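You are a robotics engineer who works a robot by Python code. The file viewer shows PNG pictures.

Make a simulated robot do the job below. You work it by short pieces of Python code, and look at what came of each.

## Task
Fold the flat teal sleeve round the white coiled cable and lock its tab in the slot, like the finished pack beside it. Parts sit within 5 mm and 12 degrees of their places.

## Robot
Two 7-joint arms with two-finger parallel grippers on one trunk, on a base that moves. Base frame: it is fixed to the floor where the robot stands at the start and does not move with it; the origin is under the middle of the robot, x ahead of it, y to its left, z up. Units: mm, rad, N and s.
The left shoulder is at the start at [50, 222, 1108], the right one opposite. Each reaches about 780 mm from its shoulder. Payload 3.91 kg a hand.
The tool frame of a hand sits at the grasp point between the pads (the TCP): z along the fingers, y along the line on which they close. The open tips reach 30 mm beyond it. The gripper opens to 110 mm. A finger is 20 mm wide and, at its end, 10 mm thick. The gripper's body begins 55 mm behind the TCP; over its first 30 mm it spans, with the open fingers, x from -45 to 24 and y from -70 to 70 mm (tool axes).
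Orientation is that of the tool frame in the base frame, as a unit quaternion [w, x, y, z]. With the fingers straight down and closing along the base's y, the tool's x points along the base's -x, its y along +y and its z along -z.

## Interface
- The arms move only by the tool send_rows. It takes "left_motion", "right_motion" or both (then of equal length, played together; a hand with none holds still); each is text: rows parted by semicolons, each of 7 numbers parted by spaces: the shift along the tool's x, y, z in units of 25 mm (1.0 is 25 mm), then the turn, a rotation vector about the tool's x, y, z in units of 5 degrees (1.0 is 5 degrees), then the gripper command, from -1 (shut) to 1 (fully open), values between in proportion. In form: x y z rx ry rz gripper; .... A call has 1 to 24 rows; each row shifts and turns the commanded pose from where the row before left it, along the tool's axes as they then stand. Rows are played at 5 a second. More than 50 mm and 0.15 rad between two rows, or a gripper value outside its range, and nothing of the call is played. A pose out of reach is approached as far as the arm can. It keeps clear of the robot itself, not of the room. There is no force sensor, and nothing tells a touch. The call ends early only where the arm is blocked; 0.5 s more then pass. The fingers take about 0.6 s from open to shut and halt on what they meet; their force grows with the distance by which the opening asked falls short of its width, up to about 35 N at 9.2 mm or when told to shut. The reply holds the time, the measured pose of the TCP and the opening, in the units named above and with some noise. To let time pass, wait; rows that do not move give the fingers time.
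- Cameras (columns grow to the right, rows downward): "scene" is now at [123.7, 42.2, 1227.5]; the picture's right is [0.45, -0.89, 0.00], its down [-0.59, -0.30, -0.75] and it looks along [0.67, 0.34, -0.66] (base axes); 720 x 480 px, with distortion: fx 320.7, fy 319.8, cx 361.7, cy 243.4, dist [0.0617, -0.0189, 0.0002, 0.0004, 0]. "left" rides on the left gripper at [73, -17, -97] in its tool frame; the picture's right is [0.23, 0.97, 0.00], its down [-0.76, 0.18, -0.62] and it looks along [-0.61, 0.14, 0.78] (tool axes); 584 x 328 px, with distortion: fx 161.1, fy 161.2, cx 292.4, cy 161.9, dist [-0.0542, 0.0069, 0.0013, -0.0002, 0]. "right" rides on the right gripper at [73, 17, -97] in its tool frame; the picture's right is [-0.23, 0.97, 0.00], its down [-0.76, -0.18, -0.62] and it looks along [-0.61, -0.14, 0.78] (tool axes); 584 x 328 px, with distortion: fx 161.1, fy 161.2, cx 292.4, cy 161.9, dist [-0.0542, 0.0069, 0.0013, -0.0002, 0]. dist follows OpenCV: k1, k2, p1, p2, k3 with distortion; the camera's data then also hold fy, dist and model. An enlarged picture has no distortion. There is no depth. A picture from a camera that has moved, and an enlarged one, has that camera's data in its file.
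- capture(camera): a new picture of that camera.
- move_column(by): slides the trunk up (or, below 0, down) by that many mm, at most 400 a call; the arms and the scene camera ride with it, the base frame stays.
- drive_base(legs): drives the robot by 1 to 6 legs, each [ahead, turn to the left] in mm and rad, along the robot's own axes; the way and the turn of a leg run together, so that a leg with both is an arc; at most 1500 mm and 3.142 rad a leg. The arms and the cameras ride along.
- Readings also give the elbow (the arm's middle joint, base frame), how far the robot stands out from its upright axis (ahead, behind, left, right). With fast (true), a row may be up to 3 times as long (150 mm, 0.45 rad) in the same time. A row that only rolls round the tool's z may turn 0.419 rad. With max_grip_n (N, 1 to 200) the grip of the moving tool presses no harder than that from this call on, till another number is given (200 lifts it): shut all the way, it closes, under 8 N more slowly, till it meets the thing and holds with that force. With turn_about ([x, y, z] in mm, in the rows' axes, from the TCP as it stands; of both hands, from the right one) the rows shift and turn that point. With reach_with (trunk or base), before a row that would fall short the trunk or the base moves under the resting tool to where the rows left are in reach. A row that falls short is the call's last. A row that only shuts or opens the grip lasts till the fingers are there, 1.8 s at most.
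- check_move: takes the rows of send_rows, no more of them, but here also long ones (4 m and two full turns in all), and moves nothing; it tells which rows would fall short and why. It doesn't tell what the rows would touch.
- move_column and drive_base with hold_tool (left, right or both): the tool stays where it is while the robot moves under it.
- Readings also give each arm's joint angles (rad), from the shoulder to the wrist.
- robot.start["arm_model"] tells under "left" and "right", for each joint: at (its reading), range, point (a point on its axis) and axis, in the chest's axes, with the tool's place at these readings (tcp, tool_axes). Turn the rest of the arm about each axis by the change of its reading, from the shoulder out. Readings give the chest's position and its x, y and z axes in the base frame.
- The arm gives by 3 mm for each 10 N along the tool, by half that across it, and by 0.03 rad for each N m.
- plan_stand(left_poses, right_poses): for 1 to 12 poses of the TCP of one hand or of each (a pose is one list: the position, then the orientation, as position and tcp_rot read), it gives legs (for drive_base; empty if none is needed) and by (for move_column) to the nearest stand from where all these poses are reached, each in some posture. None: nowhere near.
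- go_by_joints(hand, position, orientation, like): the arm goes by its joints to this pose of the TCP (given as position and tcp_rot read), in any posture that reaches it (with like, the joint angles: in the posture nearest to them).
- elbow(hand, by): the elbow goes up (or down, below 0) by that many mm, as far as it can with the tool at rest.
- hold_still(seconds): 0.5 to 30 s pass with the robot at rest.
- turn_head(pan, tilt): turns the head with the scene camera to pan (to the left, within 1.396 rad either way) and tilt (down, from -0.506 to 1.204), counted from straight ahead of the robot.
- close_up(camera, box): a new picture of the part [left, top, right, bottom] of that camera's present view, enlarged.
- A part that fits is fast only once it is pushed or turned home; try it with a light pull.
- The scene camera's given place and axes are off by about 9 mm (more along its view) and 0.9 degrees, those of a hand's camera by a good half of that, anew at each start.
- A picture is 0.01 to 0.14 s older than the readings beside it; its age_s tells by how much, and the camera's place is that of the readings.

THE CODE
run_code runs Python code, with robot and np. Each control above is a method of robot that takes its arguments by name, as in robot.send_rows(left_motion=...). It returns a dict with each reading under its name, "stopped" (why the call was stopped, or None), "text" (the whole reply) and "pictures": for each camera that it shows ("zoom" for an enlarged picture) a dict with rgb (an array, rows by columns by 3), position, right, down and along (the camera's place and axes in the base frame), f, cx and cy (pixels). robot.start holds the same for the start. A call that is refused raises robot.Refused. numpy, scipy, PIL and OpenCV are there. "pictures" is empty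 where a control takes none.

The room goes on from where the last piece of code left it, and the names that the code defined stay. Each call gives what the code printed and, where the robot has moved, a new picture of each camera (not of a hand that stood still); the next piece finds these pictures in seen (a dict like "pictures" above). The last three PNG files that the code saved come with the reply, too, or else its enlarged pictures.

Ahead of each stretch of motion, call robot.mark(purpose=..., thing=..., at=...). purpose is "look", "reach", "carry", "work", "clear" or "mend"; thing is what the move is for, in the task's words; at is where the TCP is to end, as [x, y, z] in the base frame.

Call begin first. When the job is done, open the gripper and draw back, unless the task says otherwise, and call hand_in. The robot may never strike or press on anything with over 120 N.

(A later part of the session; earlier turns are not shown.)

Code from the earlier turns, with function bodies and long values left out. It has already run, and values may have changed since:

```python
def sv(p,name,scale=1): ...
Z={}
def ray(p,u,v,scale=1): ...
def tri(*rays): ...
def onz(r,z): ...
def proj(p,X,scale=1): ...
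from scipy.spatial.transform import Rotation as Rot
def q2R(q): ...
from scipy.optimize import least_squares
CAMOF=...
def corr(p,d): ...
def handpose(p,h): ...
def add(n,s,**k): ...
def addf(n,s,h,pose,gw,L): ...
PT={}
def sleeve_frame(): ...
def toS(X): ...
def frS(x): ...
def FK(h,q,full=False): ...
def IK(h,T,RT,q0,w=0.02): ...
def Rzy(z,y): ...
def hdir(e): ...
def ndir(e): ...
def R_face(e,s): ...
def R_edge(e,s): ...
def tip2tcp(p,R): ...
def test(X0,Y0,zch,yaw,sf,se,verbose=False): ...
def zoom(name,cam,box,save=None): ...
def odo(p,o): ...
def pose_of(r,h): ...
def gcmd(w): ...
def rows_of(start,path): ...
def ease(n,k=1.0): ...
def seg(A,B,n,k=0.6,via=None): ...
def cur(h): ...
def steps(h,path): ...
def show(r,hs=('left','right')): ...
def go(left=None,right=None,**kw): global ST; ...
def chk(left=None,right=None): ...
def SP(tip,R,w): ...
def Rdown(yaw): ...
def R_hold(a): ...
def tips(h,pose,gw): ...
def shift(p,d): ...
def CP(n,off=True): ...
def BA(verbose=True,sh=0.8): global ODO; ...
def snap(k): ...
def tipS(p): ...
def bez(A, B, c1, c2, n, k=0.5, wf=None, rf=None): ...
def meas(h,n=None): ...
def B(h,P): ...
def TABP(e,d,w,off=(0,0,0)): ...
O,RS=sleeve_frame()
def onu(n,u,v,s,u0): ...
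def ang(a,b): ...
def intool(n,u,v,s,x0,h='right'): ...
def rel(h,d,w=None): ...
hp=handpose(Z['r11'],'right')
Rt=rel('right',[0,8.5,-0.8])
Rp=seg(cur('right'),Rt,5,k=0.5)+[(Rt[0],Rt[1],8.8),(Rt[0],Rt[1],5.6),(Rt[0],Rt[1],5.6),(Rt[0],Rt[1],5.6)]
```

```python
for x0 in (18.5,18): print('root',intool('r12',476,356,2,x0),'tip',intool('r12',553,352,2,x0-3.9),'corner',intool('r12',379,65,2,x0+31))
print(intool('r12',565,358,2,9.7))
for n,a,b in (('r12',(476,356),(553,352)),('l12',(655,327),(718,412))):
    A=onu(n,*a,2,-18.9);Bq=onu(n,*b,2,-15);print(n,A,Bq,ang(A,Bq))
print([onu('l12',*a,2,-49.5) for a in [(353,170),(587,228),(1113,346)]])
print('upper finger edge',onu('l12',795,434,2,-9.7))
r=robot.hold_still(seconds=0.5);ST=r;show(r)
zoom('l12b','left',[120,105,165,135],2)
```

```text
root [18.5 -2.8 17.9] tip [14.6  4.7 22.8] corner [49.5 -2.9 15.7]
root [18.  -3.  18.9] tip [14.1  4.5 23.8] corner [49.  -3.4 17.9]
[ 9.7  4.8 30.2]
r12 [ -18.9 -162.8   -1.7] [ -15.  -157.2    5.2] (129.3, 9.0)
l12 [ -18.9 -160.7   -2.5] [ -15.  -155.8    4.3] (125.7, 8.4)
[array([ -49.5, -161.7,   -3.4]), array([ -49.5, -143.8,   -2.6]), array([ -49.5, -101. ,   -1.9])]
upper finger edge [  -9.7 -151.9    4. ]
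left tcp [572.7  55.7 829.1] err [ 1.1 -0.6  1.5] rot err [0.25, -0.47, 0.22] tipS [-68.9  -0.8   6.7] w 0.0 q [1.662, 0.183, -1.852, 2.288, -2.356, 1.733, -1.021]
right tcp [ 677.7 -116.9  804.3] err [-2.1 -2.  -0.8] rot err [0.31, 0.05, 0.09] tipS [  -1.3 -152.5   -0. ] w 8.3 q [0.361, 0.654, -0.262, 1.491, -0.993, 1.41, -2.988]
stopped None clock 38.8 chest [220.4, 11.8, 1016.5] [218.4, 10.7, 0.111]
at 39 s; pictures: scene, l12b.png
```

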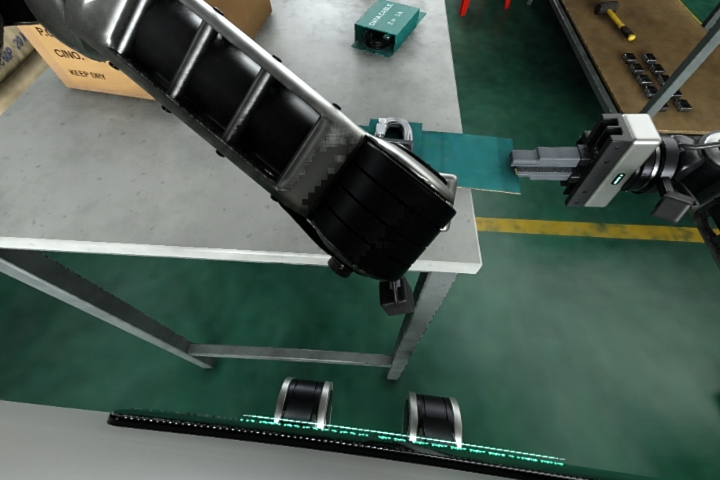

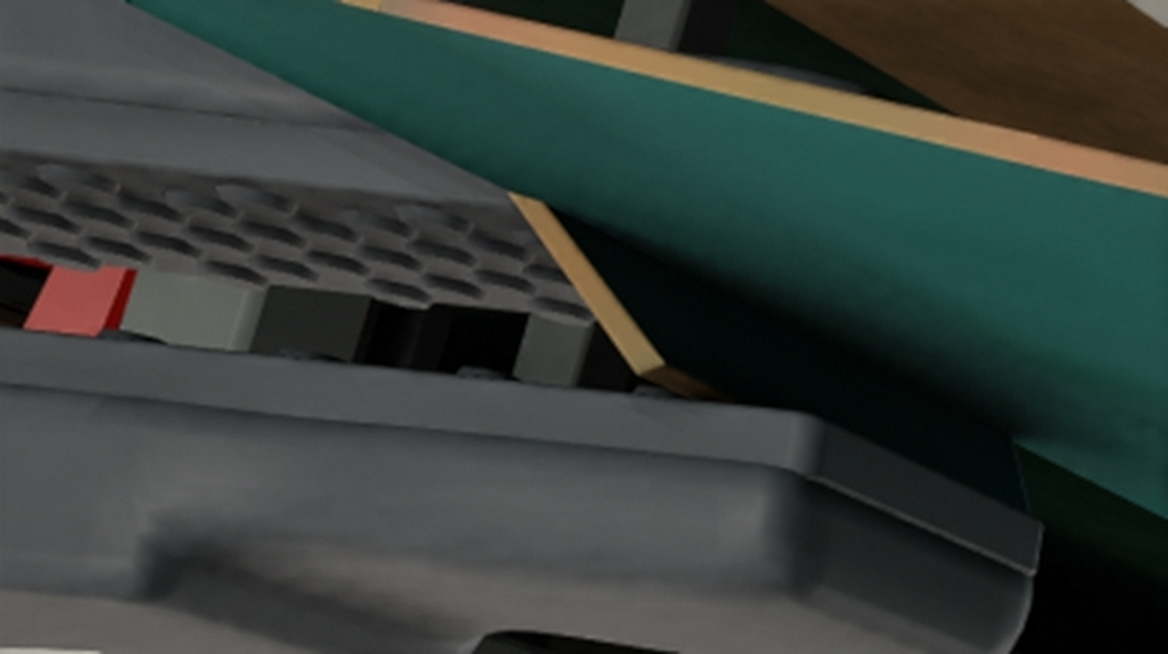

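```python
def rot_about(A,pivot,deg,n,k=0.6,drift=(0,0,0),w=None):
    # positive deg folds -v up and over; pivot in the base frame
    out=[]
    for s in ease(n,k):
        M=Rot.from_rotvec(-RS[:,0]*np.radians(deg*s)).as_matrix()
        out.append((pivot+M@(A[0]-pivot)+RS@np.array(drift,float)*s,M@A[1],A[2] if w is None else w))
    return out
A=cur('right');piv=A[0]+A[1]@np.array([0,-2.9,18.5])
Rp=rot_about(A,piv,21,7,drift=(0,0,0.7));print(steps('right',Rp),Rp[-1][1][:,2]@RS)
robot.mark(purpose='work',thing='sleeve tab (press its crease)',at=Rp[-1][0].tolist())
r=go(right=Rp)
zoom('r13','right',[245,85,345,175],2)
zoom('l13','left',[90,85,180,145],2)
```

```text
(np.float64(1.4), 0.07) [-0.   0.9 -0.5]
left tcp [571.8  57.7 829.5] err [0.2 1.4 1.9] rot err [0.09, -0.47, 0.03] tipS [-69.6   1.1   7.1] w 0.0 q [1.662, 0.182, -1.852, 2.288, -2.358, 1.731, -1.021]
right tcp [ 679.4 -113.1  811.6] err [-0.1 -1.1 -0.4] rot err [0.15, -0.14, 0.1] tipS [   0.8 -152.    -3.3] w 6.5 q [0.494, 0.782, -0.391, 1.66, -1.236, 1.372, -2.737]
stopped None clock 41.2 chest [220.4, 11.8, 1016.4] [218.4, 10.7, 0.111]
at 41 s; pictures: scene, right, r13.png, l13.png
```

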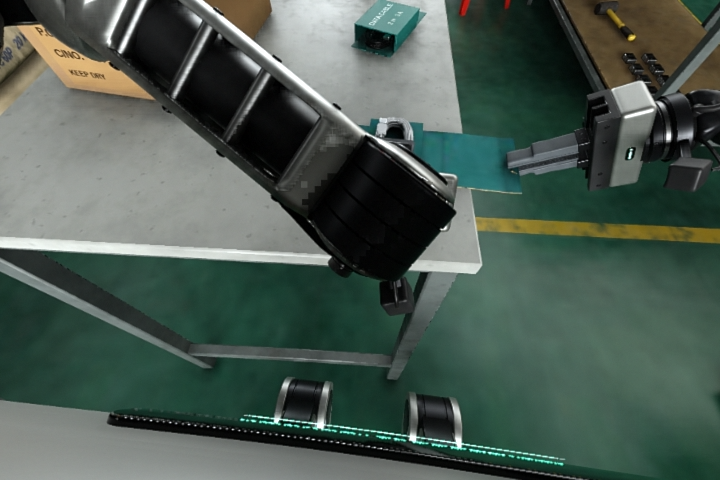

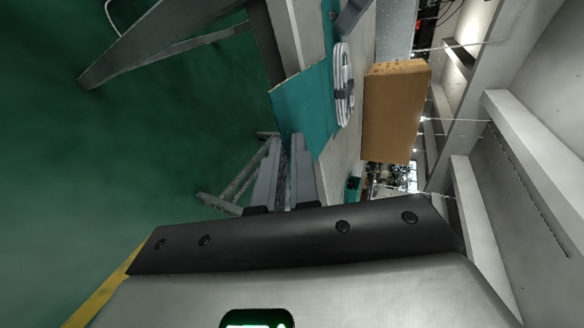

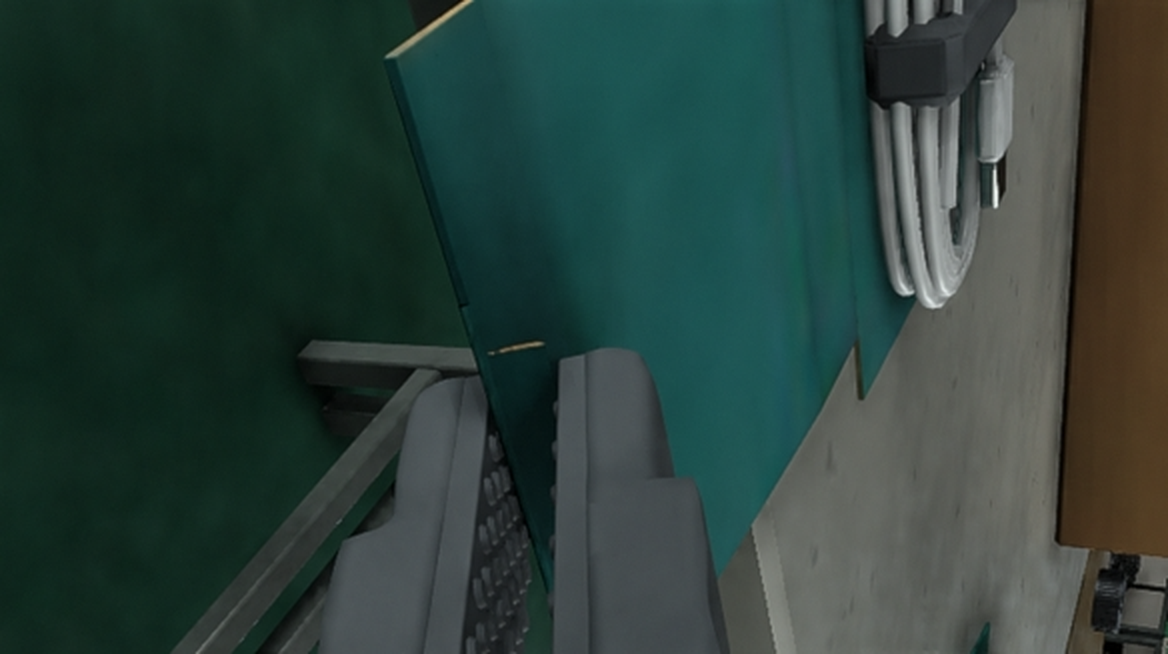

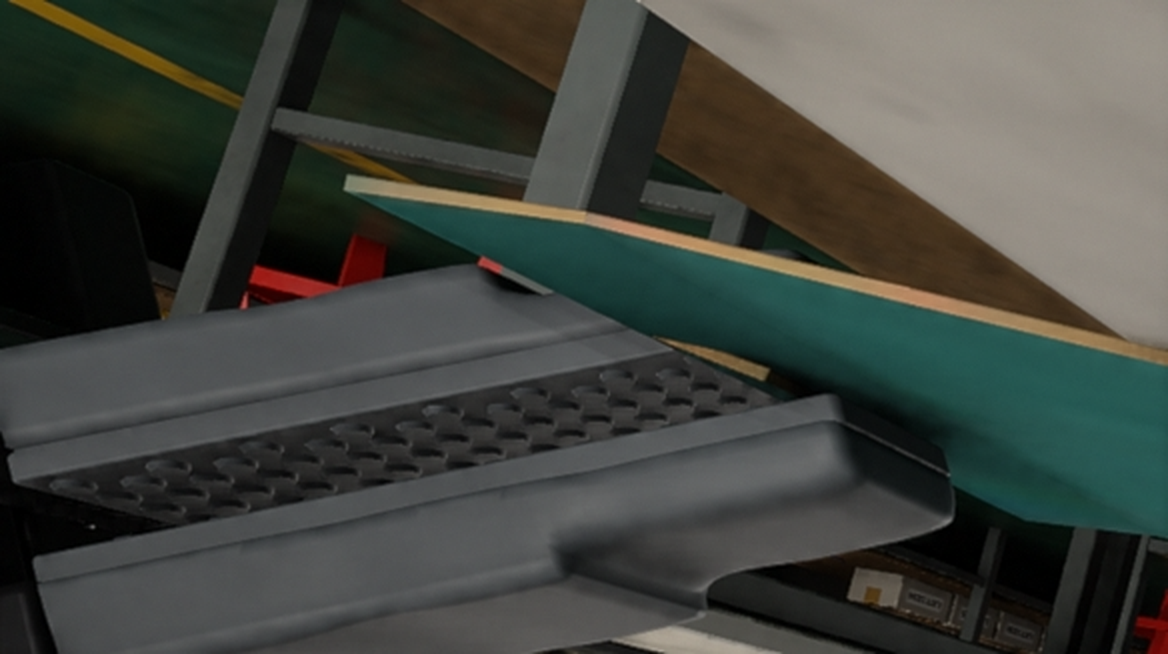

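```python
for n,a,b in (('r13',(489,354),(544,344)),('l13',(657,338),(768,374))):
    A=onu(n,*a,2,-18.9);Bq=onu(n,*b,2,-15);print(n,A,Bq,ang(A,Bq))
P=[onu('l13',*a,2,-49.5) for a in [(345,183),(584,217),(1120,345)]];print(P,ang(P[1],P[0]))
T,Q,w=cur('right')
robot.mark(purpose='clear',thing='sleeve tab',at=T.tolist())
r=go(right=[(T,Q,15),(T,Q,24),(T,Q,24),(T-2*Q[:,2],Q,24)])
zoom('r14','right',[235,85,355,175],2)
zoom('l14','left',[90,85,180,145],2)
```

```text
r13 [ -18.9 -160.8   -0.1] [ -15.  -151.9    1. ] (172.8, 9.0)
l13 [ -18.9 -161.4   -0.6] [ -15.  -153.3   -0.1] (176.1, 8.1)
[array([ -49.5, -163.3,   -1.4]), array([ -49.5, -145.3,   -2.9]), array([ -49.5, -101.2,   -1.6])] (4.6, 18.0)
left tcp [571.8  57.5 829.5] err [0.2 1.2 1.9] rot err [0.09, -0.47, 0.03] tipS [-69.6   0.9   7.1] w 0.0 q [1.662, 0.183, -1.852, 2.288, -2.358, 1.731, -1.021]
right tcp [ 678.9 -114.3  813. ] err [-0.8 -0.5  0.1] rot err [-0.02, 0.11, 0.12] tipS [   0.1 -153.2   -2. ] w 23.5 q [0.496, 0.785, -0.389, 1.658, -1.232, 1.379, -2.733]
stopped None clock 42.8 chest [220.4, 11.7, 1016.5] [218.4, 10.7, 0.111]
at 43 s; pictures: scene, right, r14.png, l14.png
```

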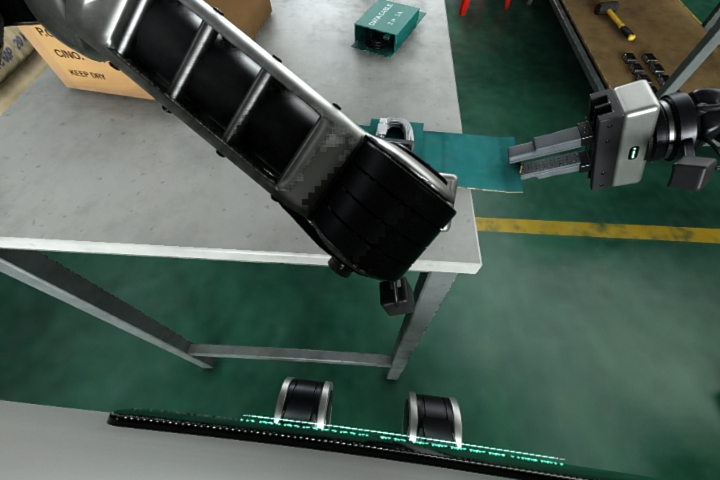

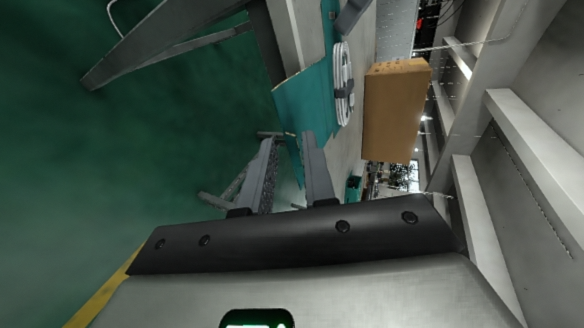

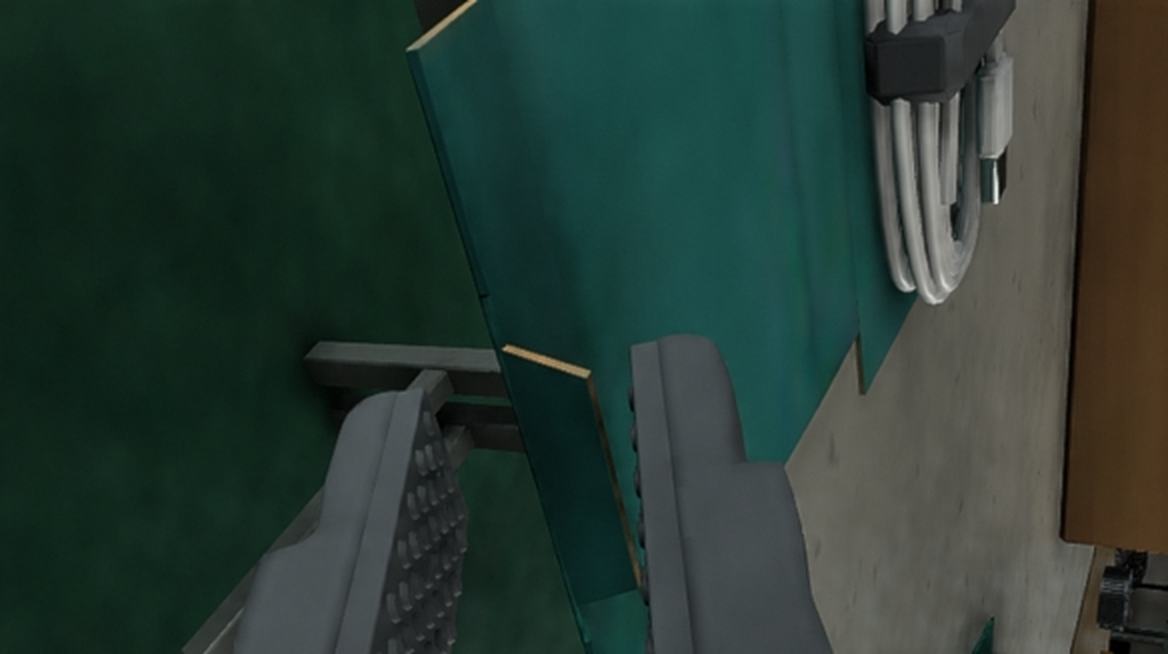

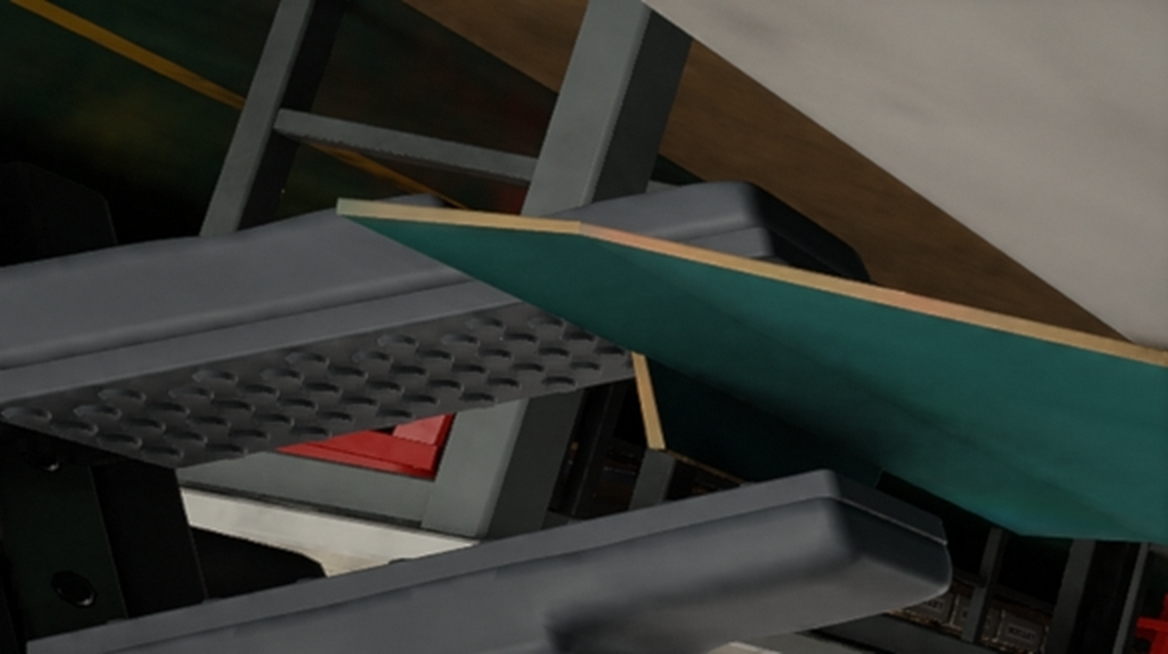

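```python
for n,a,b in (('r14',(504,348),(588,374)),('l14',(638,354),(657,446))):
    A=onu(n,*a,2,-18.9);Bq=onu(n,*b,2,-15);print(n,A,Bq,ang(A,Bq))
P=[onu('l14',*a,2,-49.5) for a in [(338,207),(580,229),(1122,346)]];print(P,ang(P[1],P[0]),ang(P[2],P[1]))
for a,b in (((504,348),(638,354)),((588,374),(657,446)),((412,50),(338,209))):
    x,e=tri(ray(CP('r14'),*a,2),ray(CP('l14'),*b,2));print(toS(x),e)
```

```text
r14 [ -18.9 -164.8    3.4] [ -15.  -162.9   11.6] (103.1, 8.5)
l14 [ -18.9 -163.     1.5] [ -15.  -161.9   10.1] (97.5, 8.6)
[array([ -49.5, -163.6,    0.8]), array([ -49.5, -145.7,   -1.7]), array([ -49.5, -101.4,   -1.5])] (8.0, 18.0) (359.7, 44.3)
[ -18.1 -163.3    1.8] [0.4, 0.4]
[ -14.5 -162.    10.5] [0.5, 0.5]
[ -49.3 -163.3    1.3] [0.4, 0.4]
at 43 s; pictures: none, as the robot has not moved
```

```python
def hand_boxes(w,h):
    g=w/2;s=1 if h=='right' else -1
    Bx=[]
    for k in (-1,1):
        for (a,b,z0,z1) in ((0,10,4,30),(0,16,-42,4),(0,19,-60,-42)):
            y=sorted([k*(g+a),k*(g+b)]);Bx.append((np.array([-10 if z1>-42 else -20,y[0],z0]),np.array([10 if z1>-42 else 14,y[1],z1])))
    Bx.append((np.array([-45,-70,-115.]),np.array([24,70,-55.])))
    Bx.append((np.array([-45,-45,-230.]),np.array([45,45,-115.])))
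    Bx.append((np.array([55,s*17-25,-135.]),np.array([105,s*17+25,-85.])))
    return Bx
def box_pts(lo,hi,st=5):
    ax=[np.linspace(lo[i],hi[i],max(2,int((hi[i]-lo[i])/st)+1)) for i in range(3)]
    P=np.stack(np.meshgrid(*ax,indexing='ij'),-1).reshape(-1,3)
    return P[(np.isclose(P,lo)|np.isclose(P,hi)).sum(1)>=1]
def hand_pts(p,h): 
    return np.vstack([box_pts(lo,hi,4 if i<6 else 10) for i,(lo,hi) in enumerate(hand_boxes(p[2],h))])@p[1].T+p[0]
def dbox(P,lo,hi):
    d=np.maximum(np.array(lo)-P,P-np.array(hi));return (np.linalg.norm(np.maximum(d,0),axis=1)+np.minimum(d.max(1),0)).min()
def clear(path,h,obst,other=None):
    out=[]
    for i,p in enumerate(path):
        W=hand_pts(p,h);P=(W-O)@RS
        row={k:dbox(P,*b) for k,b in obst.items()}
        oh='left' if h=='right' else 'right'
        o=(other[min(i,len(other)-1)] if other else cur(oh));Pl=(W-o[0])@o[1]
        row['hand']=min(dbox(Pl,*b) for b in hand_boxes(o[2],oh))
        out.append(row)
    for k in out[0]: print('  ',k,[int(round(r[k])) for r in out])
TABLE=([-170,-100,-31],[400,520,-1.5]);CABLE=([-45,-27,0],[47,28,18.5])
T,Q,w=cur('right')
A1=(T-24*Q[:,2],Q,24)
Rt=SP([0,65,7],R_edge(90,1),110)
Rp=seg(cur('right'),A1,3,k=0.0)+bez(A1,Rt,[0,-215,75],[0,65,120],20,k=0.45,wf=lambda s:(s-0.3)/0.4,rf=lambda s:s/0.9)
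print(steps('right',Rp));print([np.round(tipS(p)[1:]).astype(int).tolist() for p in Rp])
clear(Rp,'right',dict(table=TABLE,cable=CABLE,strip=([-50,-164,-3],[50,65,1.5]),tab=([-19,-165,0],[19,-160,11])))
chk(right=Rp)
```

```text
(np.float64(26.8), 0.129)
[[-160, 2], [-167, 5], [-174, 9], [-177, 15], [-178, 22], [-177, 29], [-172, 37], [-164, 45], [-152, 53], [-136, 61], [-116, 67], [-94, 72], [-70, 75], [-45, 76], [-22, 75], [0, 71], [19, 65], [35, 57], [47, 48], [56, 38], [62, 27], [64, 17], [65, 7]]
   table [55, 63, 71, 75, 79, 80, 81, 78, 73, 66, 60, 56, 55, 56, 57, 56, 55, 51, 46, 39, 29, 18, 8]
   cable [123, 130, 137, 140, 141, 140, 136, 130, 120, 109, 96, 84, 68, 52, 42, 38, 37, 33, 28, 28, 26, 27, 28]
   strip [6, 9, 16, 18, 22, 25, 27, 30, 35, 42, 46, 49, 52, 53, 54, 53, 53, 49, 44, 36, 26, 16, 7]
   tab [4, 5, 9, 16, 18, 19, 20, 21, 25, 33, 42, 56, 75, 97, 120, 144, 166, 184, 196, 204, 204, 201, 197]
   hand [142, 144, 146, 146, 144, 140, 135, 129, 114, 95, 73, 61, 58, 36, 30, 24, 22, 23, 24, 27, 24, 24, 24]
every row is in reach
at 43 s; pictures: scene
```

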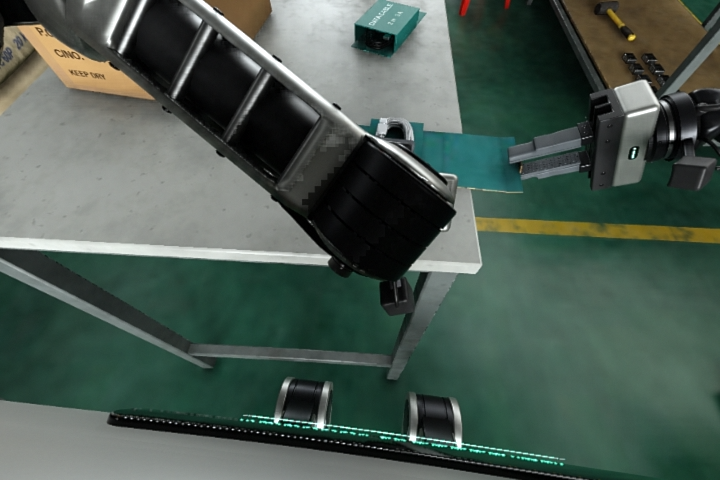

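```python
robot.mark(purpose='reach',thing='slotted wall of the sleeve',at=Rt[0].tolist())
r=go(right=Rp)
zoom('r15','right',[190,90,400,215],2)
zoom('l15','left',[300,110,400,175],2)
print(meas('right'))
```

```text
left tcp [571.7  57.7 829.5] err [0.1 1.4 1.9] rot err [0.15, -0.47, 0.18] tipS [-69.7   1.2   7.1] w 0.0 q [1.656, 0.18, -1.861, 2.285, -2.365, 1.73, -1.018]
right tcp [654.4 129.8 836.8] err [-2.2  0.2 -1.5] rot err [0.16, 0.01, 0.25] tipS [-2.2 65.5  5.5] w 109.3 q [1.452, -0.007, -1.384, 1.297, -1.737, 1.716, -0.271]
stopped None clock 47.8 chest [219.8, 10.6, 1019.1] [218.4, 10.7, 0.111]
(array([-2.2, 65.5,  5.5]), array([-1.6, 64.6,  5.8]))
at 48 s; pictures: scene, right, r15.png, l15.png
```

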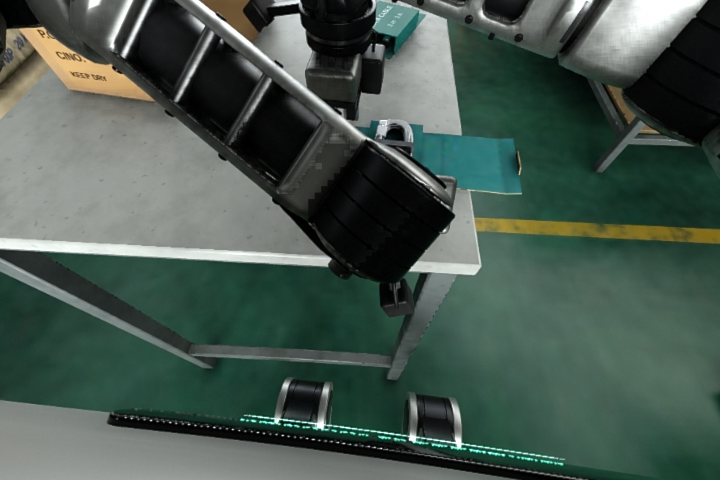

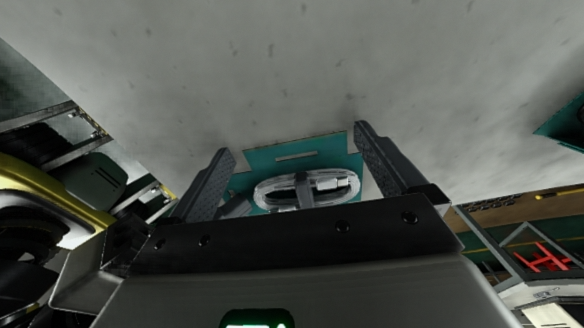

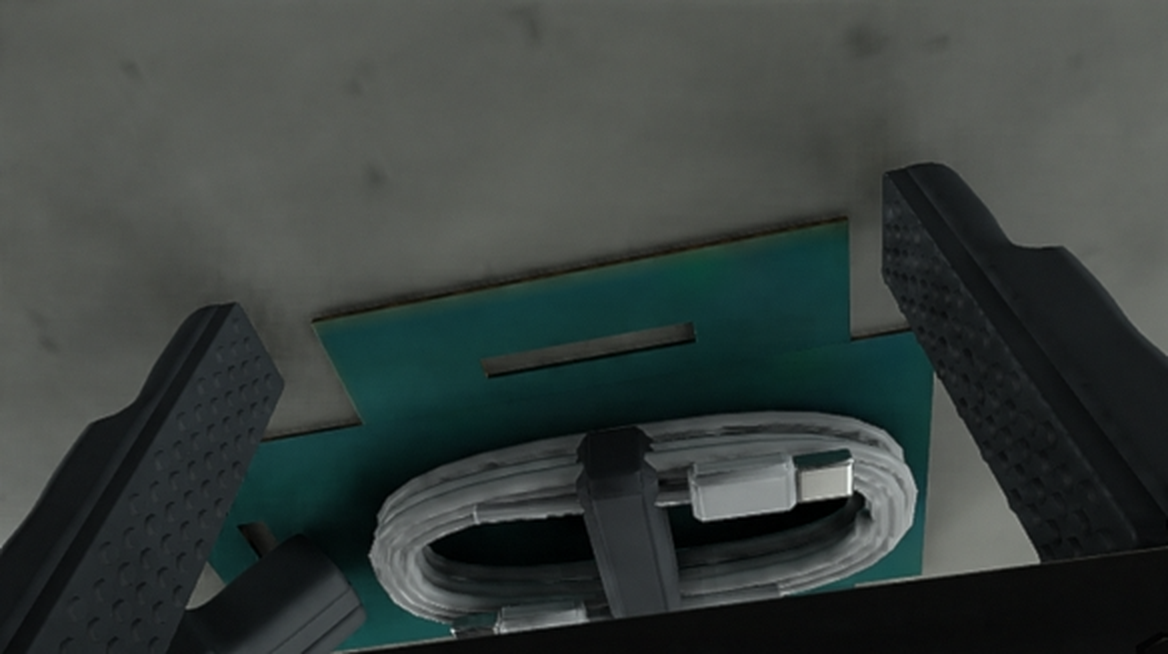

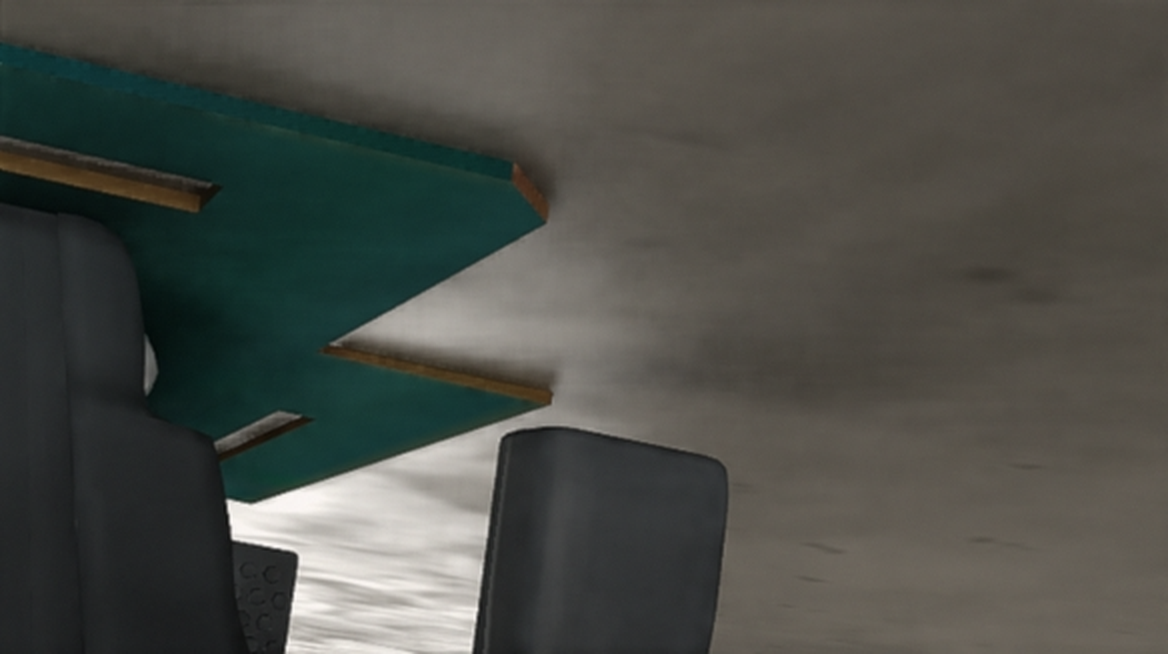

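```python
MOD={a[2:]:toS(PT[a]) for a in PT if a.startswith('c_')}
def fit(n,s,obs,dof=4,h=None):
    h=h or CAMOF[n];p0=CP(n,False)
    X=np.array([MOD[k] if isinstance(k,str) else k for k,_ in obs],float);uv=np.array([b for _,b in obs],float)
    def un(x):
        rv=np.zeros(3)
        if dof==4: rv[2]=x[3]
        if dof==6: rv=x[3:6]
        return O+RS@x[:3],RS@Rot.from_rotvec(rv).as_matrix()
    def f(x):
        o,R=un(x);return (proj(p0,X@R.T+o,s)-uv).ravel()
    sol=least_squares(f,np.zeros(dof));o,R=un(sol.x)
    print(n,'sleeve offset',sol.x[:3],np.round(np.degrees(sol.x[3:]),2).tolist(),'rms',np.sqrt(np.mean(sol.fun**2)).round(1))
    if h!='scene':
        Rh,t=handpose(Z[n],h);tip=(t+30*Rh[:,2]-o)@R;print('   tip in sleeve',tip,'cmd',tipS(cur(h)),'axes',np.round(R.T@Rh,3).T.tolist())
    return o,R
ob=[('Wno',(314,323)),('Wfo',(848,221)),('Wnr',(361,425)),('Wfr',(850,341)),('Lno',(481,360)),('Lfo',(693,323)),('Lni',(488,378)),('Lfi',(695,343))]
fit('r15',2,ob);fit('r15',2,ob,6)
ob=[('Wno',(551,405)),('Wnr',(322,352)),('Wfo',(252,503)),('E1',(547,222)),('E2',(511,180)),('Hfl',(197,212))]
fit('l15',2,ob)
print(onu('l15',503,437,2,-57),onu('l15',297,552,2,54))
print(intool('r15',235,303,2,9.7),intool('r15',884,172,2,9.7))
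```

```text
r15 sleeve offset [-0. -1. -0.] [-0.12] rms 1.2
   tip in sleeve [-1.7 65.6  5.8] cmd [ 0. 65.  7.] axes [[-0.005, 1.0, 0.001], [1.0, 0.005, 0.003], [0.003, 0.001, -1.0]]
r15 sleeve offset [ 0.1 -0.9  0.3] [-0.3, -0.31, 0.07] rms 1.2
   tip in sleeve [-1.6 65.5  5.9] cmd [ 0. 65.  7.] axes [[-0.002, 1.0, 0.007], [1.0, 0.002, -0.003], [-0.003, 0.007, -1.0]]
l15 sleeve offset [-1.  -1.4 -0.2] [0.1] rms 1.7
   tip in sleeve [-68.5   2.    6.8] cmd [-70.   -0.3   5. ] axes [[-0.702, 0.001, -0.712], [0.001, 1.0, 0.0], [0.712, -0.001, -0.702]]
[-57.   55.1   6.1] [54.  73.8  5.9]
[  9.7 -56.3  29.8] [ 9.7 56.  30.1]
at 48 s; pictures: none, as the robot has not moved
```

```python
O=O+RS@np.array([0,-1.0,0])
Rt=rel('right',[1.7,-0.3,-7.7])
robot.mark(purpose='reach',thing='slotted wall of the sleeve',at=Rt[0].tolist())
r=go(right=seg(cur('right'),Rt,4,k=0.7,via=rel('right',[1.7,0,-3])[0]))
r=go(right=[(Rt[0],Rt[1],90)],max_grip_n=7)
zoom('r16','right',[190,90,400,215],2)
zoom('l16','left',[300,110,400,175],2)
print(meas('right'))
```

```text
left tcp [571.7  57.7 829.5] err [0.1 1.4 1.9] rot err [0.15, -0.47, 0.18] tipS [-69.7   2.2   7.1] w 0.0 q [1.656, 0.18, -1.861, 2.285, -2.365, 1.73, -1.018]
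right tcp [657.2 128.2 828.8] err [-1.1 -1.2 -1.8] rot err [0.16, 0.01, 0.25] tipS [ 0.5 64.7 -2.5] w 109.3 q [1.442, -0.003, -1.393, 1.292, -1.745, 1.702, -0.279]
stopped None clock 49.0 chest [219.8, 10.6, 1019.1] [218.4, 10.7, 0.111]
left tcp [571.7  57.8 829.5] err [0.1 1.5 1.9] rot err [0.15, -0.47, 0.18] tipS [-69.7   2.3   7.1] w 0.0 q [1.656, 0.18, -1.861, 2.285, -2.365, 1.73, -1.018]
right tcp [657.4 128.3 828.4] err [-0.9 -1.1 -2.2] rot err [0.25, -0.07, 0.25] tipS [ 0.7 64.8 -2.9] w 99.5 q [1.442, -0.003, -1.393, 1.29, -1.745, 1.702, -0.279]
stopped None clock 50.1 chest [219.8, 10.6, 1019.1] [218.4, 10.7, 0.111]
(array([ 0.7, 64.8, -2.9]), array([ 0.9, 62.6, -2.3]))
at 50 s; pictures: scene, right, r16.png, l16.png
```

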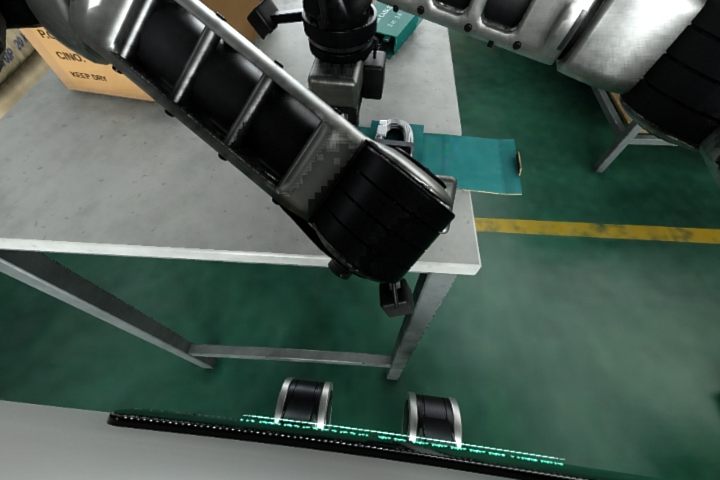

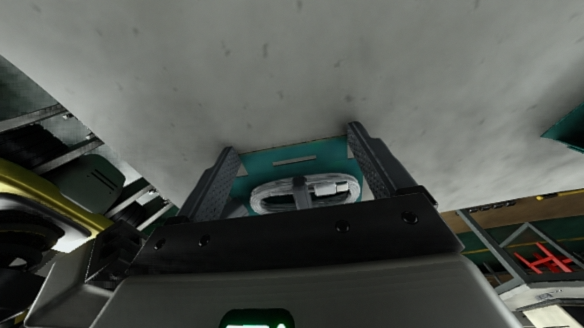

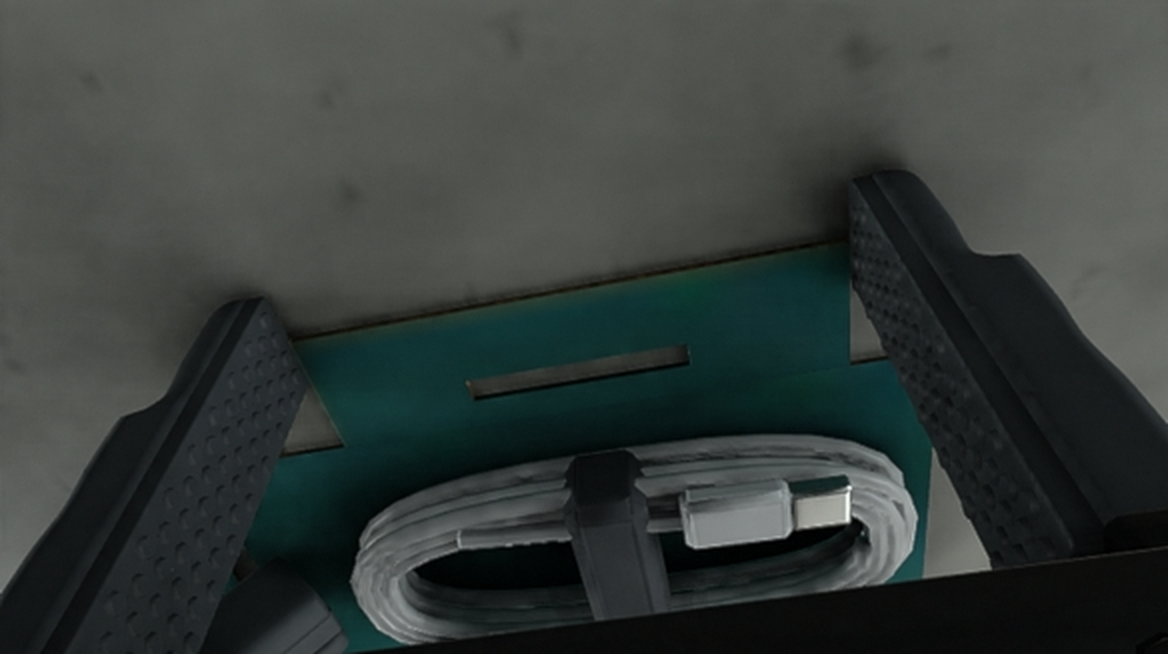

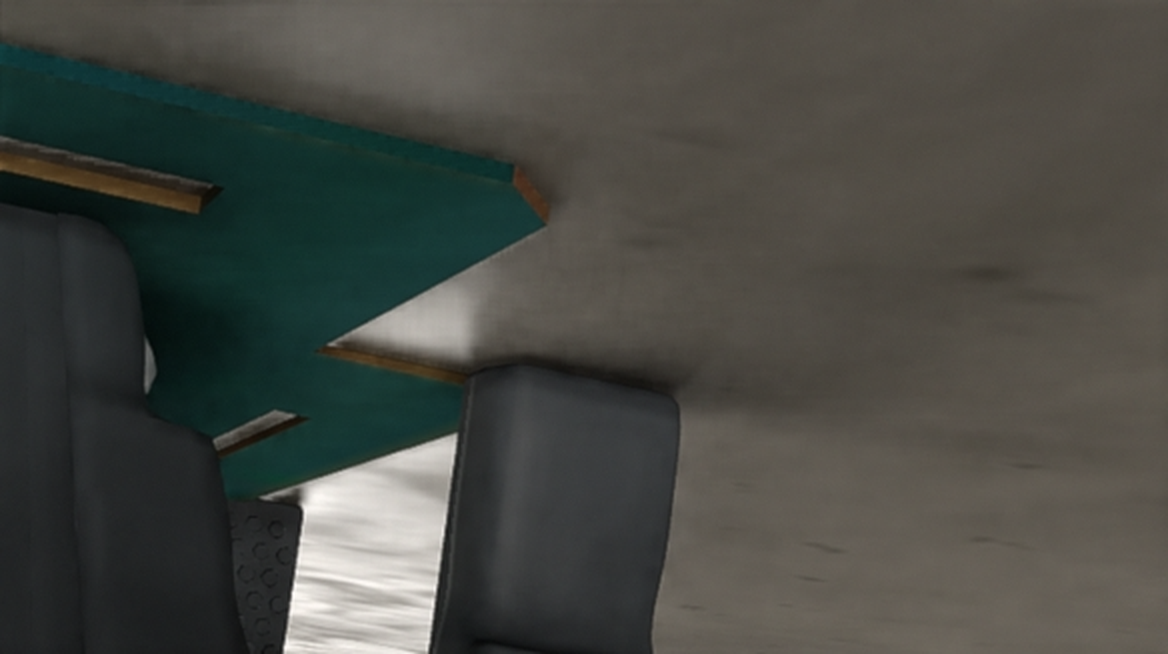

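```python
ob=[('Wnr',(344,446)),('Wfr',(850,364)),('Lno',(466,380)),('Lfo',(688,345)),('Lni',(473,401)),('Lfi',(689,365)),('Wno',(293,343))]
fit('r16',2,ob)
ob=[('Wnr',(318,351)),('E1',(547,224)),('E2',(513,182)),('Hfl',(199,213))]
fit('l16',2,ob)
print(onu('l16',467,378,2,-51),onu('l16',301,507,2,51))
print(intool('r16',264,297,2,9.7),intool('r16',850,179,2,9.7))
```

```text
r16 sleeve offset [ 0.2 -2.3 -1. ] [-0.54] rms 1.3
   tip in sleeve [ 0.1 64.9 -1.3] cmd [ 1.7 65.7 -0.7] axes [[-0.011, 1.0, 0.003], [1.0, 0.011, 0.002], [0.002, 0.003, -1.0]]
l16 sleeve offset [ 0.1 -0.3 -0.5] [-0.21] rms 1.2
   tip in sleeve [-69.5   1.6   7.1] cmd [-70.    0.7   5. ] axes [[-0.702, -0.002, -0.712], [-0.004, 1.0, 0.001], [0.712, 0.003, -0.702]]
[-51.   54.2  -0.8] [51.  73.4 -1.3]
[  9.7 -50.7  29.9] [ 9.7 50.7 30. ]
at 50 s; pictures: none, as the robot has not moved
```

```python
A=cur('right');tip0=A[0]+30*A[1][:,2]
HW=tip0+RS@np.array([0,-26.5,0.5])      # the wall's hinge, in commanded terms
Rp=rot_about(A,HW,-38,8,k=0.5)
print(steps('right',Rp))
def wall_pose(th,e,depth,x=0,w=90):
    t=np.radians(th);wt=HW+RS@np.array([0,26.5*np.cos(t),26.5*np.sin(t)])
    Q=Rot.from_rotvec(RS[:,0]*np.radians(90-e)).as_matrix()@A[1]
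    return (wt-Q@np.array([x,0,30-depth]),Q,w)
test_=[wall_pose(122,e,5,0,w) for e in (52,60) for w in (100,110)]
clear(Rp+test_,'right',dict(cable=CABLE,base=([-103,-164,-3],[66,38,0])))
robot.mark(purpose='work',thing='slotted wall of the sleeve (fold it up)',at=Rp[-1][0].tolist())
r=go(right=Rp)
zoom('r17','right',[190,90,400,215],2)
zoom('l17','left',[290,115,390,180],2)
```

```text
(np.float64(4.2), 0.105)
   cable [27, 25, 23, 21, 19, 17, 15, 14, 3, 8, 3, 8]
   base [18, 18, 18, 18, 18, 17, 17, 17, 12, 12, 13, 13]
   hand [30, 30, 30, 30, 30, 30, 28, 27, 9, 6, 9, 7]
left tcp [571.7  57.9 829.5] err [0.1 1.6 1.9] rot err [0.15, -0.47, 0.18] tipS [-69.7   2.4   7.1] w 0.0 q [1.656, 0.182, -1.861, 2.285, -2.365, 1.73, -1.018]
right tcp [659.8 103.9 839.5] err [-0.7 -1.8 -1.2] rot err [0.01, -0.26, 0.04] tipS [ 0.9 58.6 14.5] w 90.4 q [1.161, 0.391, -1.138, 1.669, -1.679, 1.244, -0.417]
stopped None clock 52.7 chest [219.8, 10.6, 1019.1] [218.4, 10.7, 0.111]
at 53 s; pictures: scene, right, r17.png, l17.png
```

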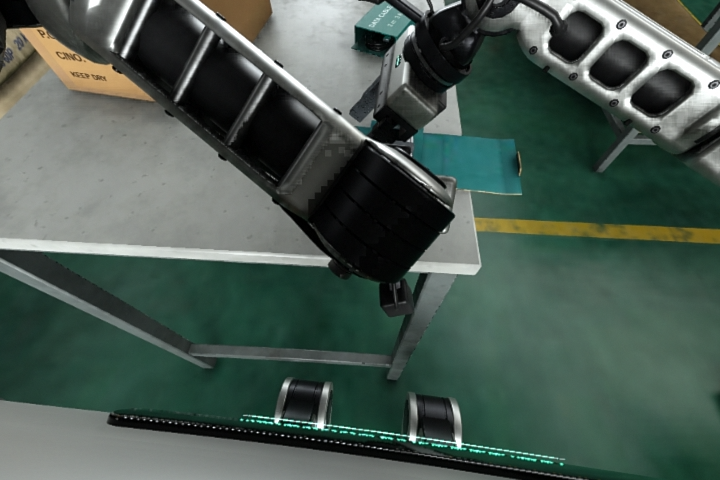

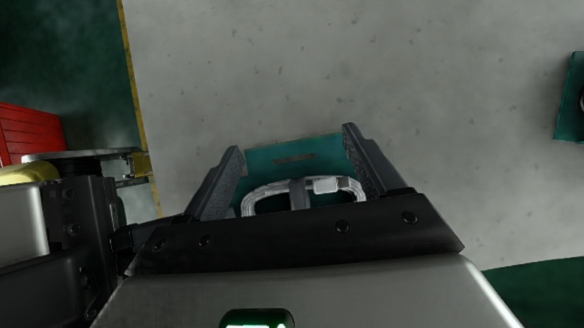

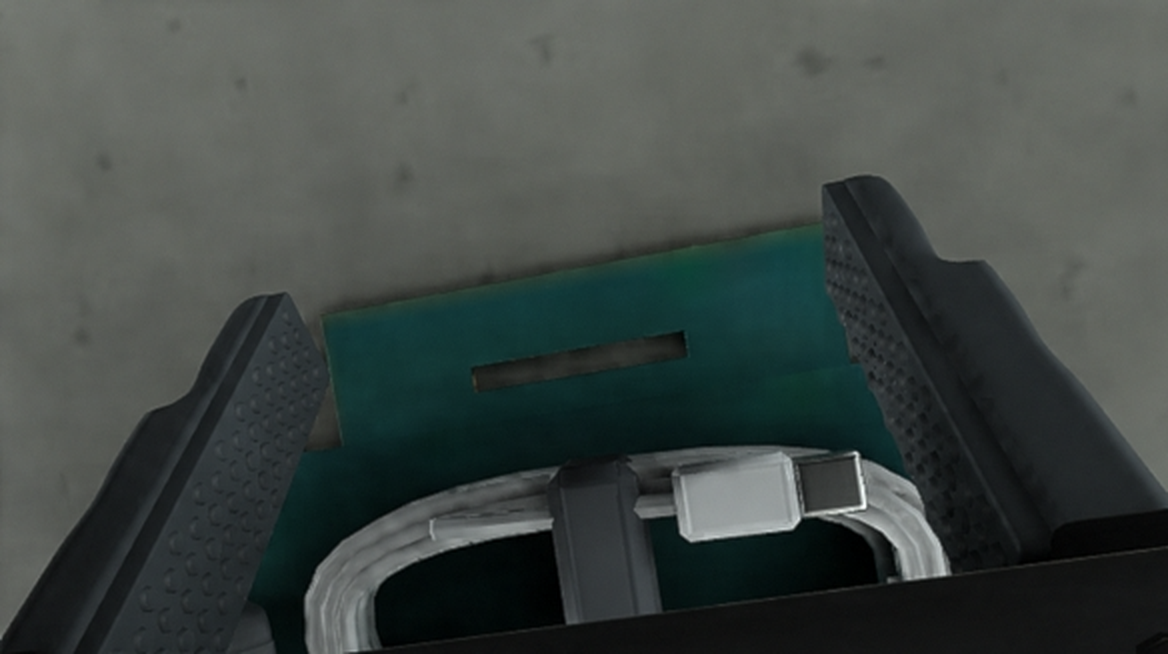

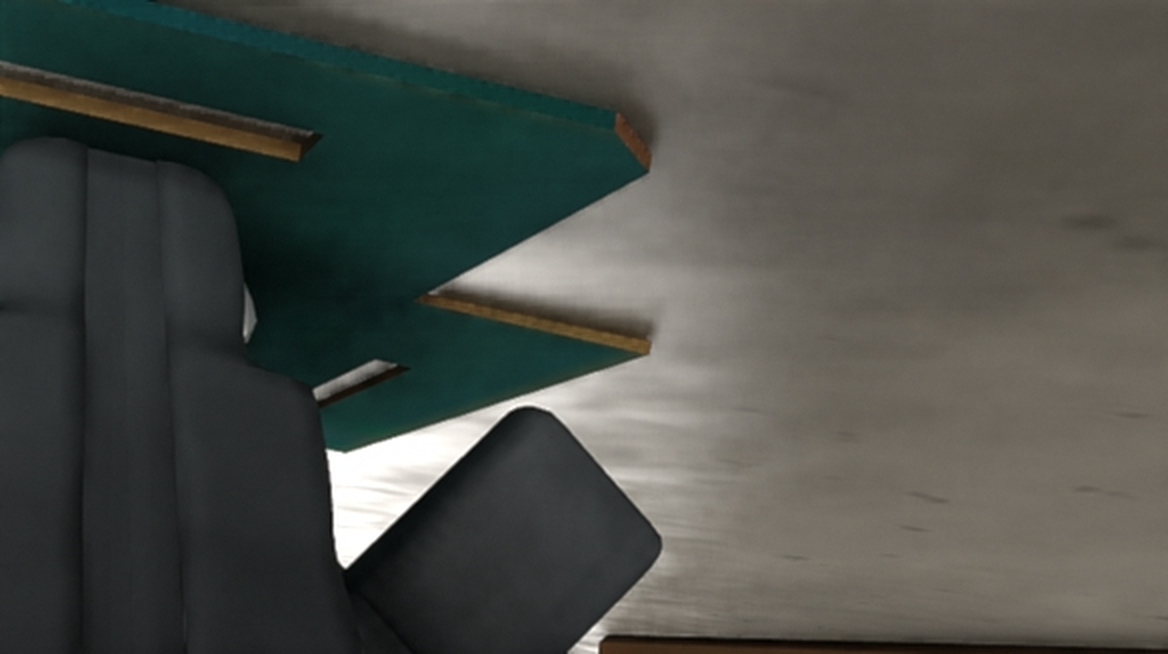

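```python
ob=[('Wnr',(416,299)),('E1',(650,171)),('E2',(614,129)),('Hfl',(298,161))]
o,R=fit('l17',2,ob)
for nm,uv,u0 in (('Wno',(649,355),-49.6),('Wfo',(345,452),49.6),('Wnr',(416,299),-49.7)):
    oo,d=ray(CP('l17',False),*uv,2);oo=(oo-o)@R;d=d@R;print(nm,oo+d*(u0-oo[0])/d[0])
o,R=fit('l15',2,[('Wnr',(322,352)),('E1',(547,222)),('E2',(511,180)),('Hfl',(197,212))])
for nm,uv,u0 in (('Wno',(551,405),-49.6),('Wfo',(252,503),49.6),('Wnr',(322,352),-49.7)):
    oo,d=ray(CP('l15',False),*uv,2);oo=(oo-o)@R;d=d@R;print(nm,oo+d*(u0-oo[0])/d[0])
fit('r17',2,[('Wnr',(342,447)),('Lno',(471,368)),('Lfo',(686,330)),('Lni',(474,392)),('Lfi',(689,357)),('Wno',(324,316))])
zoom('l17b','left',[318,128,358,156],2)
zoom('r17b','right',[215,135,275,175],2)
```

```text
l17 sleeve offset [-0.3 -0.6 -0.5] [-0.43] rms 1.8
   tip in sleeve [-69.2   1.8   7.1] cmd [-70.    0.7   5. ] axes [[-0.702, -0.005, -0.712], [-0.008, 1.0, 0.001], [0.712, 0.006, -0.702]]
Wno [-49.6  64.7   0.5]
Wfo [49.6 64.3  0.4]
Wnr [-49.7  38.2  -0.2]
l15 sleeve offset [-0.6  0.3 -0.3] [0.51] rms 1.1
   tip in sleeve [-68.9   1.7   6.9] cmd [-70.    0.7   5. ] axes [[-0.702, 0.006, -0.712], [0.009, 1.0, 0.0], [0.712, -0.006, -0.702]]
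Wno [-49.6  64.1   0.4]
Wfo [49.6 63.1  0.3]
Wnr [-49.7  38.3  -0.2]
r17 sleeve offset [ 0.8 -1.4 -0.5] [-0.34] rms 1.2
   tip in sleeve [ 0.2 59.9 14.3] cmd [ 1.7 60.4 15.7] axes [[-0.008, 0.789, 0.614], [1.0, 0.005, 0.005], [0.001, 0.614, -0.789]]
at 53 s; pictures: l17b.png, r17b.png
```

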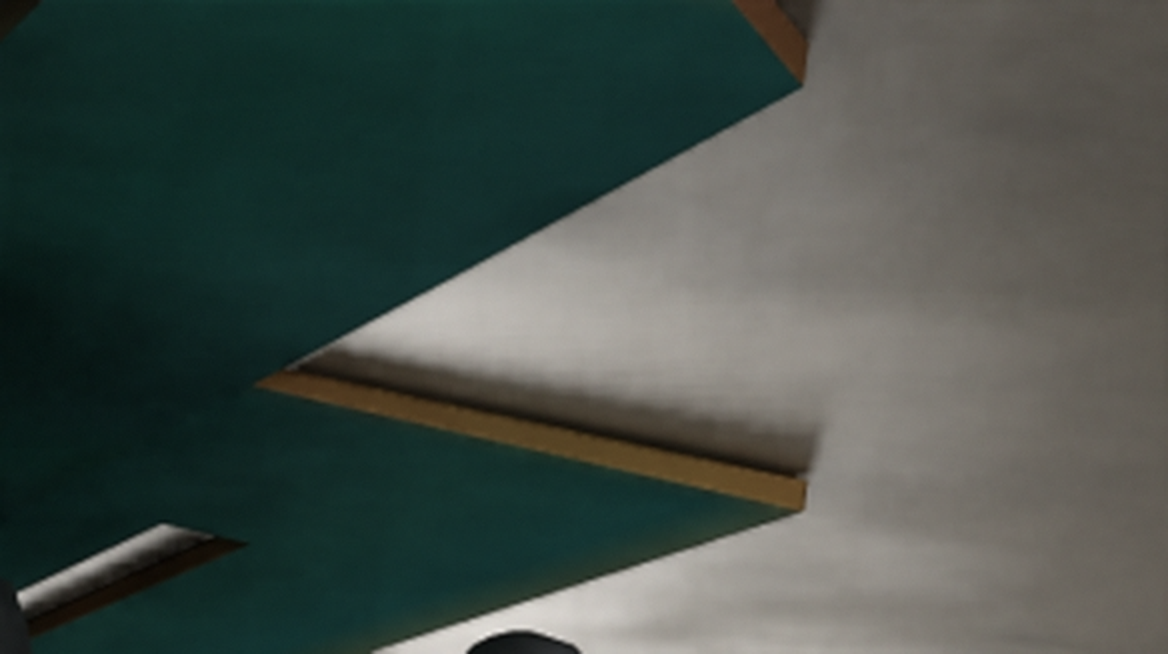

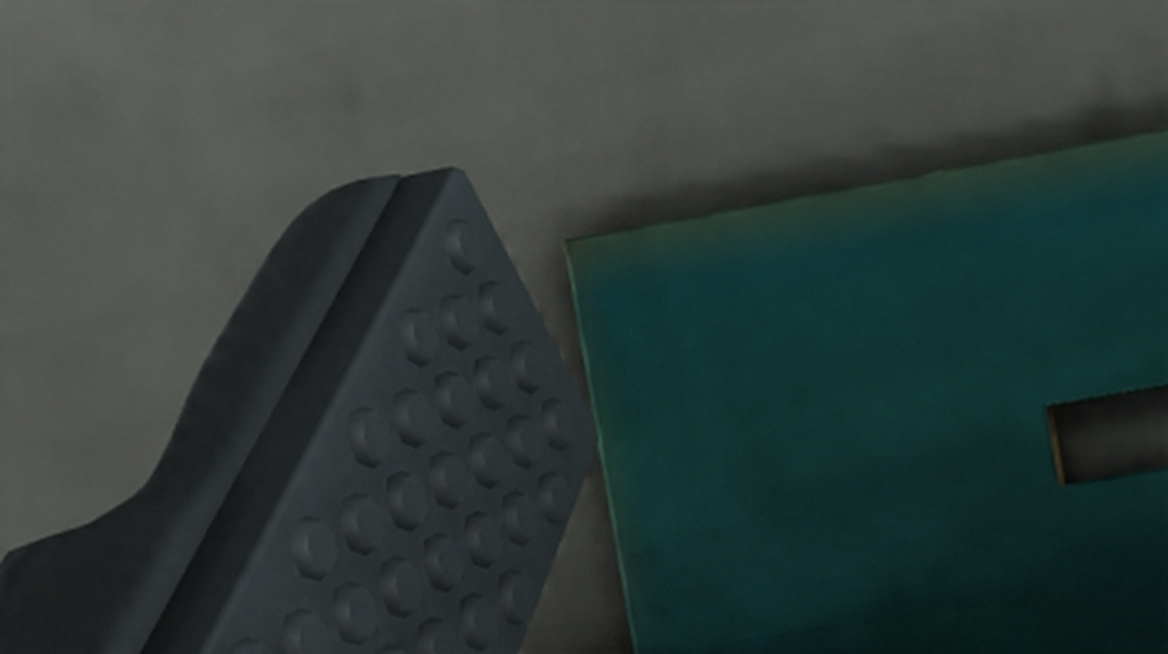

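```python
Rt=(A[0]+RS@np.array([0,-0.5,-2.0]),A[1],110)
Rp=bez(cur('right'),Rt,[1.7,63,13],[1.7,65.2,7],7,k=0.6,wf=lambda s:1.0,rf=lambda s:s/0.85)
print(steps('right',Rp));clear(Rp,'right',dict(wall=([-50,38,-1.5],[50,65,0.6]),table=TABLE))
robot.mark(purpose='mend',thing='slotted wall of the sleeve (it slipped; grip it lower)',at=Rt[0].tolist())
r=go(right=Rp)
zoom('l18','left',[318,128,368,160],2)
print(meas('right'))
```

```text
(np.float64(5.9), 0.149)
   wall [9, 9, 8, 6, 4, 3, 3]
   table [11, 10, 9, 7, 4, 1, -1]
   hand [22, 25, 26, 26, 26, 27, 28]
left tcp [571.7  57.9 829.5] err [0.1 1.6 1.9] rot err [0.15, -0.47, 0.18] tipS [-69.7   2.4   7.1] w 0.0 q [1.656, 0.18, -1.861, 2.285, -2.365, 1.73, -1.018]
right tcp [655.8 127.8 830.5] err [-2.6 -1.1  1.9] rot err [0.0, 0.0, -0.08] tipS [-1.  64.3 -0.8] w 109.4 q [1.45, -0.009, -1.405, 1.286, -1.735, 1.696, -0.274]
stopped None clock 54.4 chest [219.7, 10.6, 1019.2] [218.4, 10.7, 0.111]
(array([-1. , 64.3, -0.8]), array([ 1.1, 65.6, -1.9]))
at 54 s; pictures: scene, right, l18.png
```

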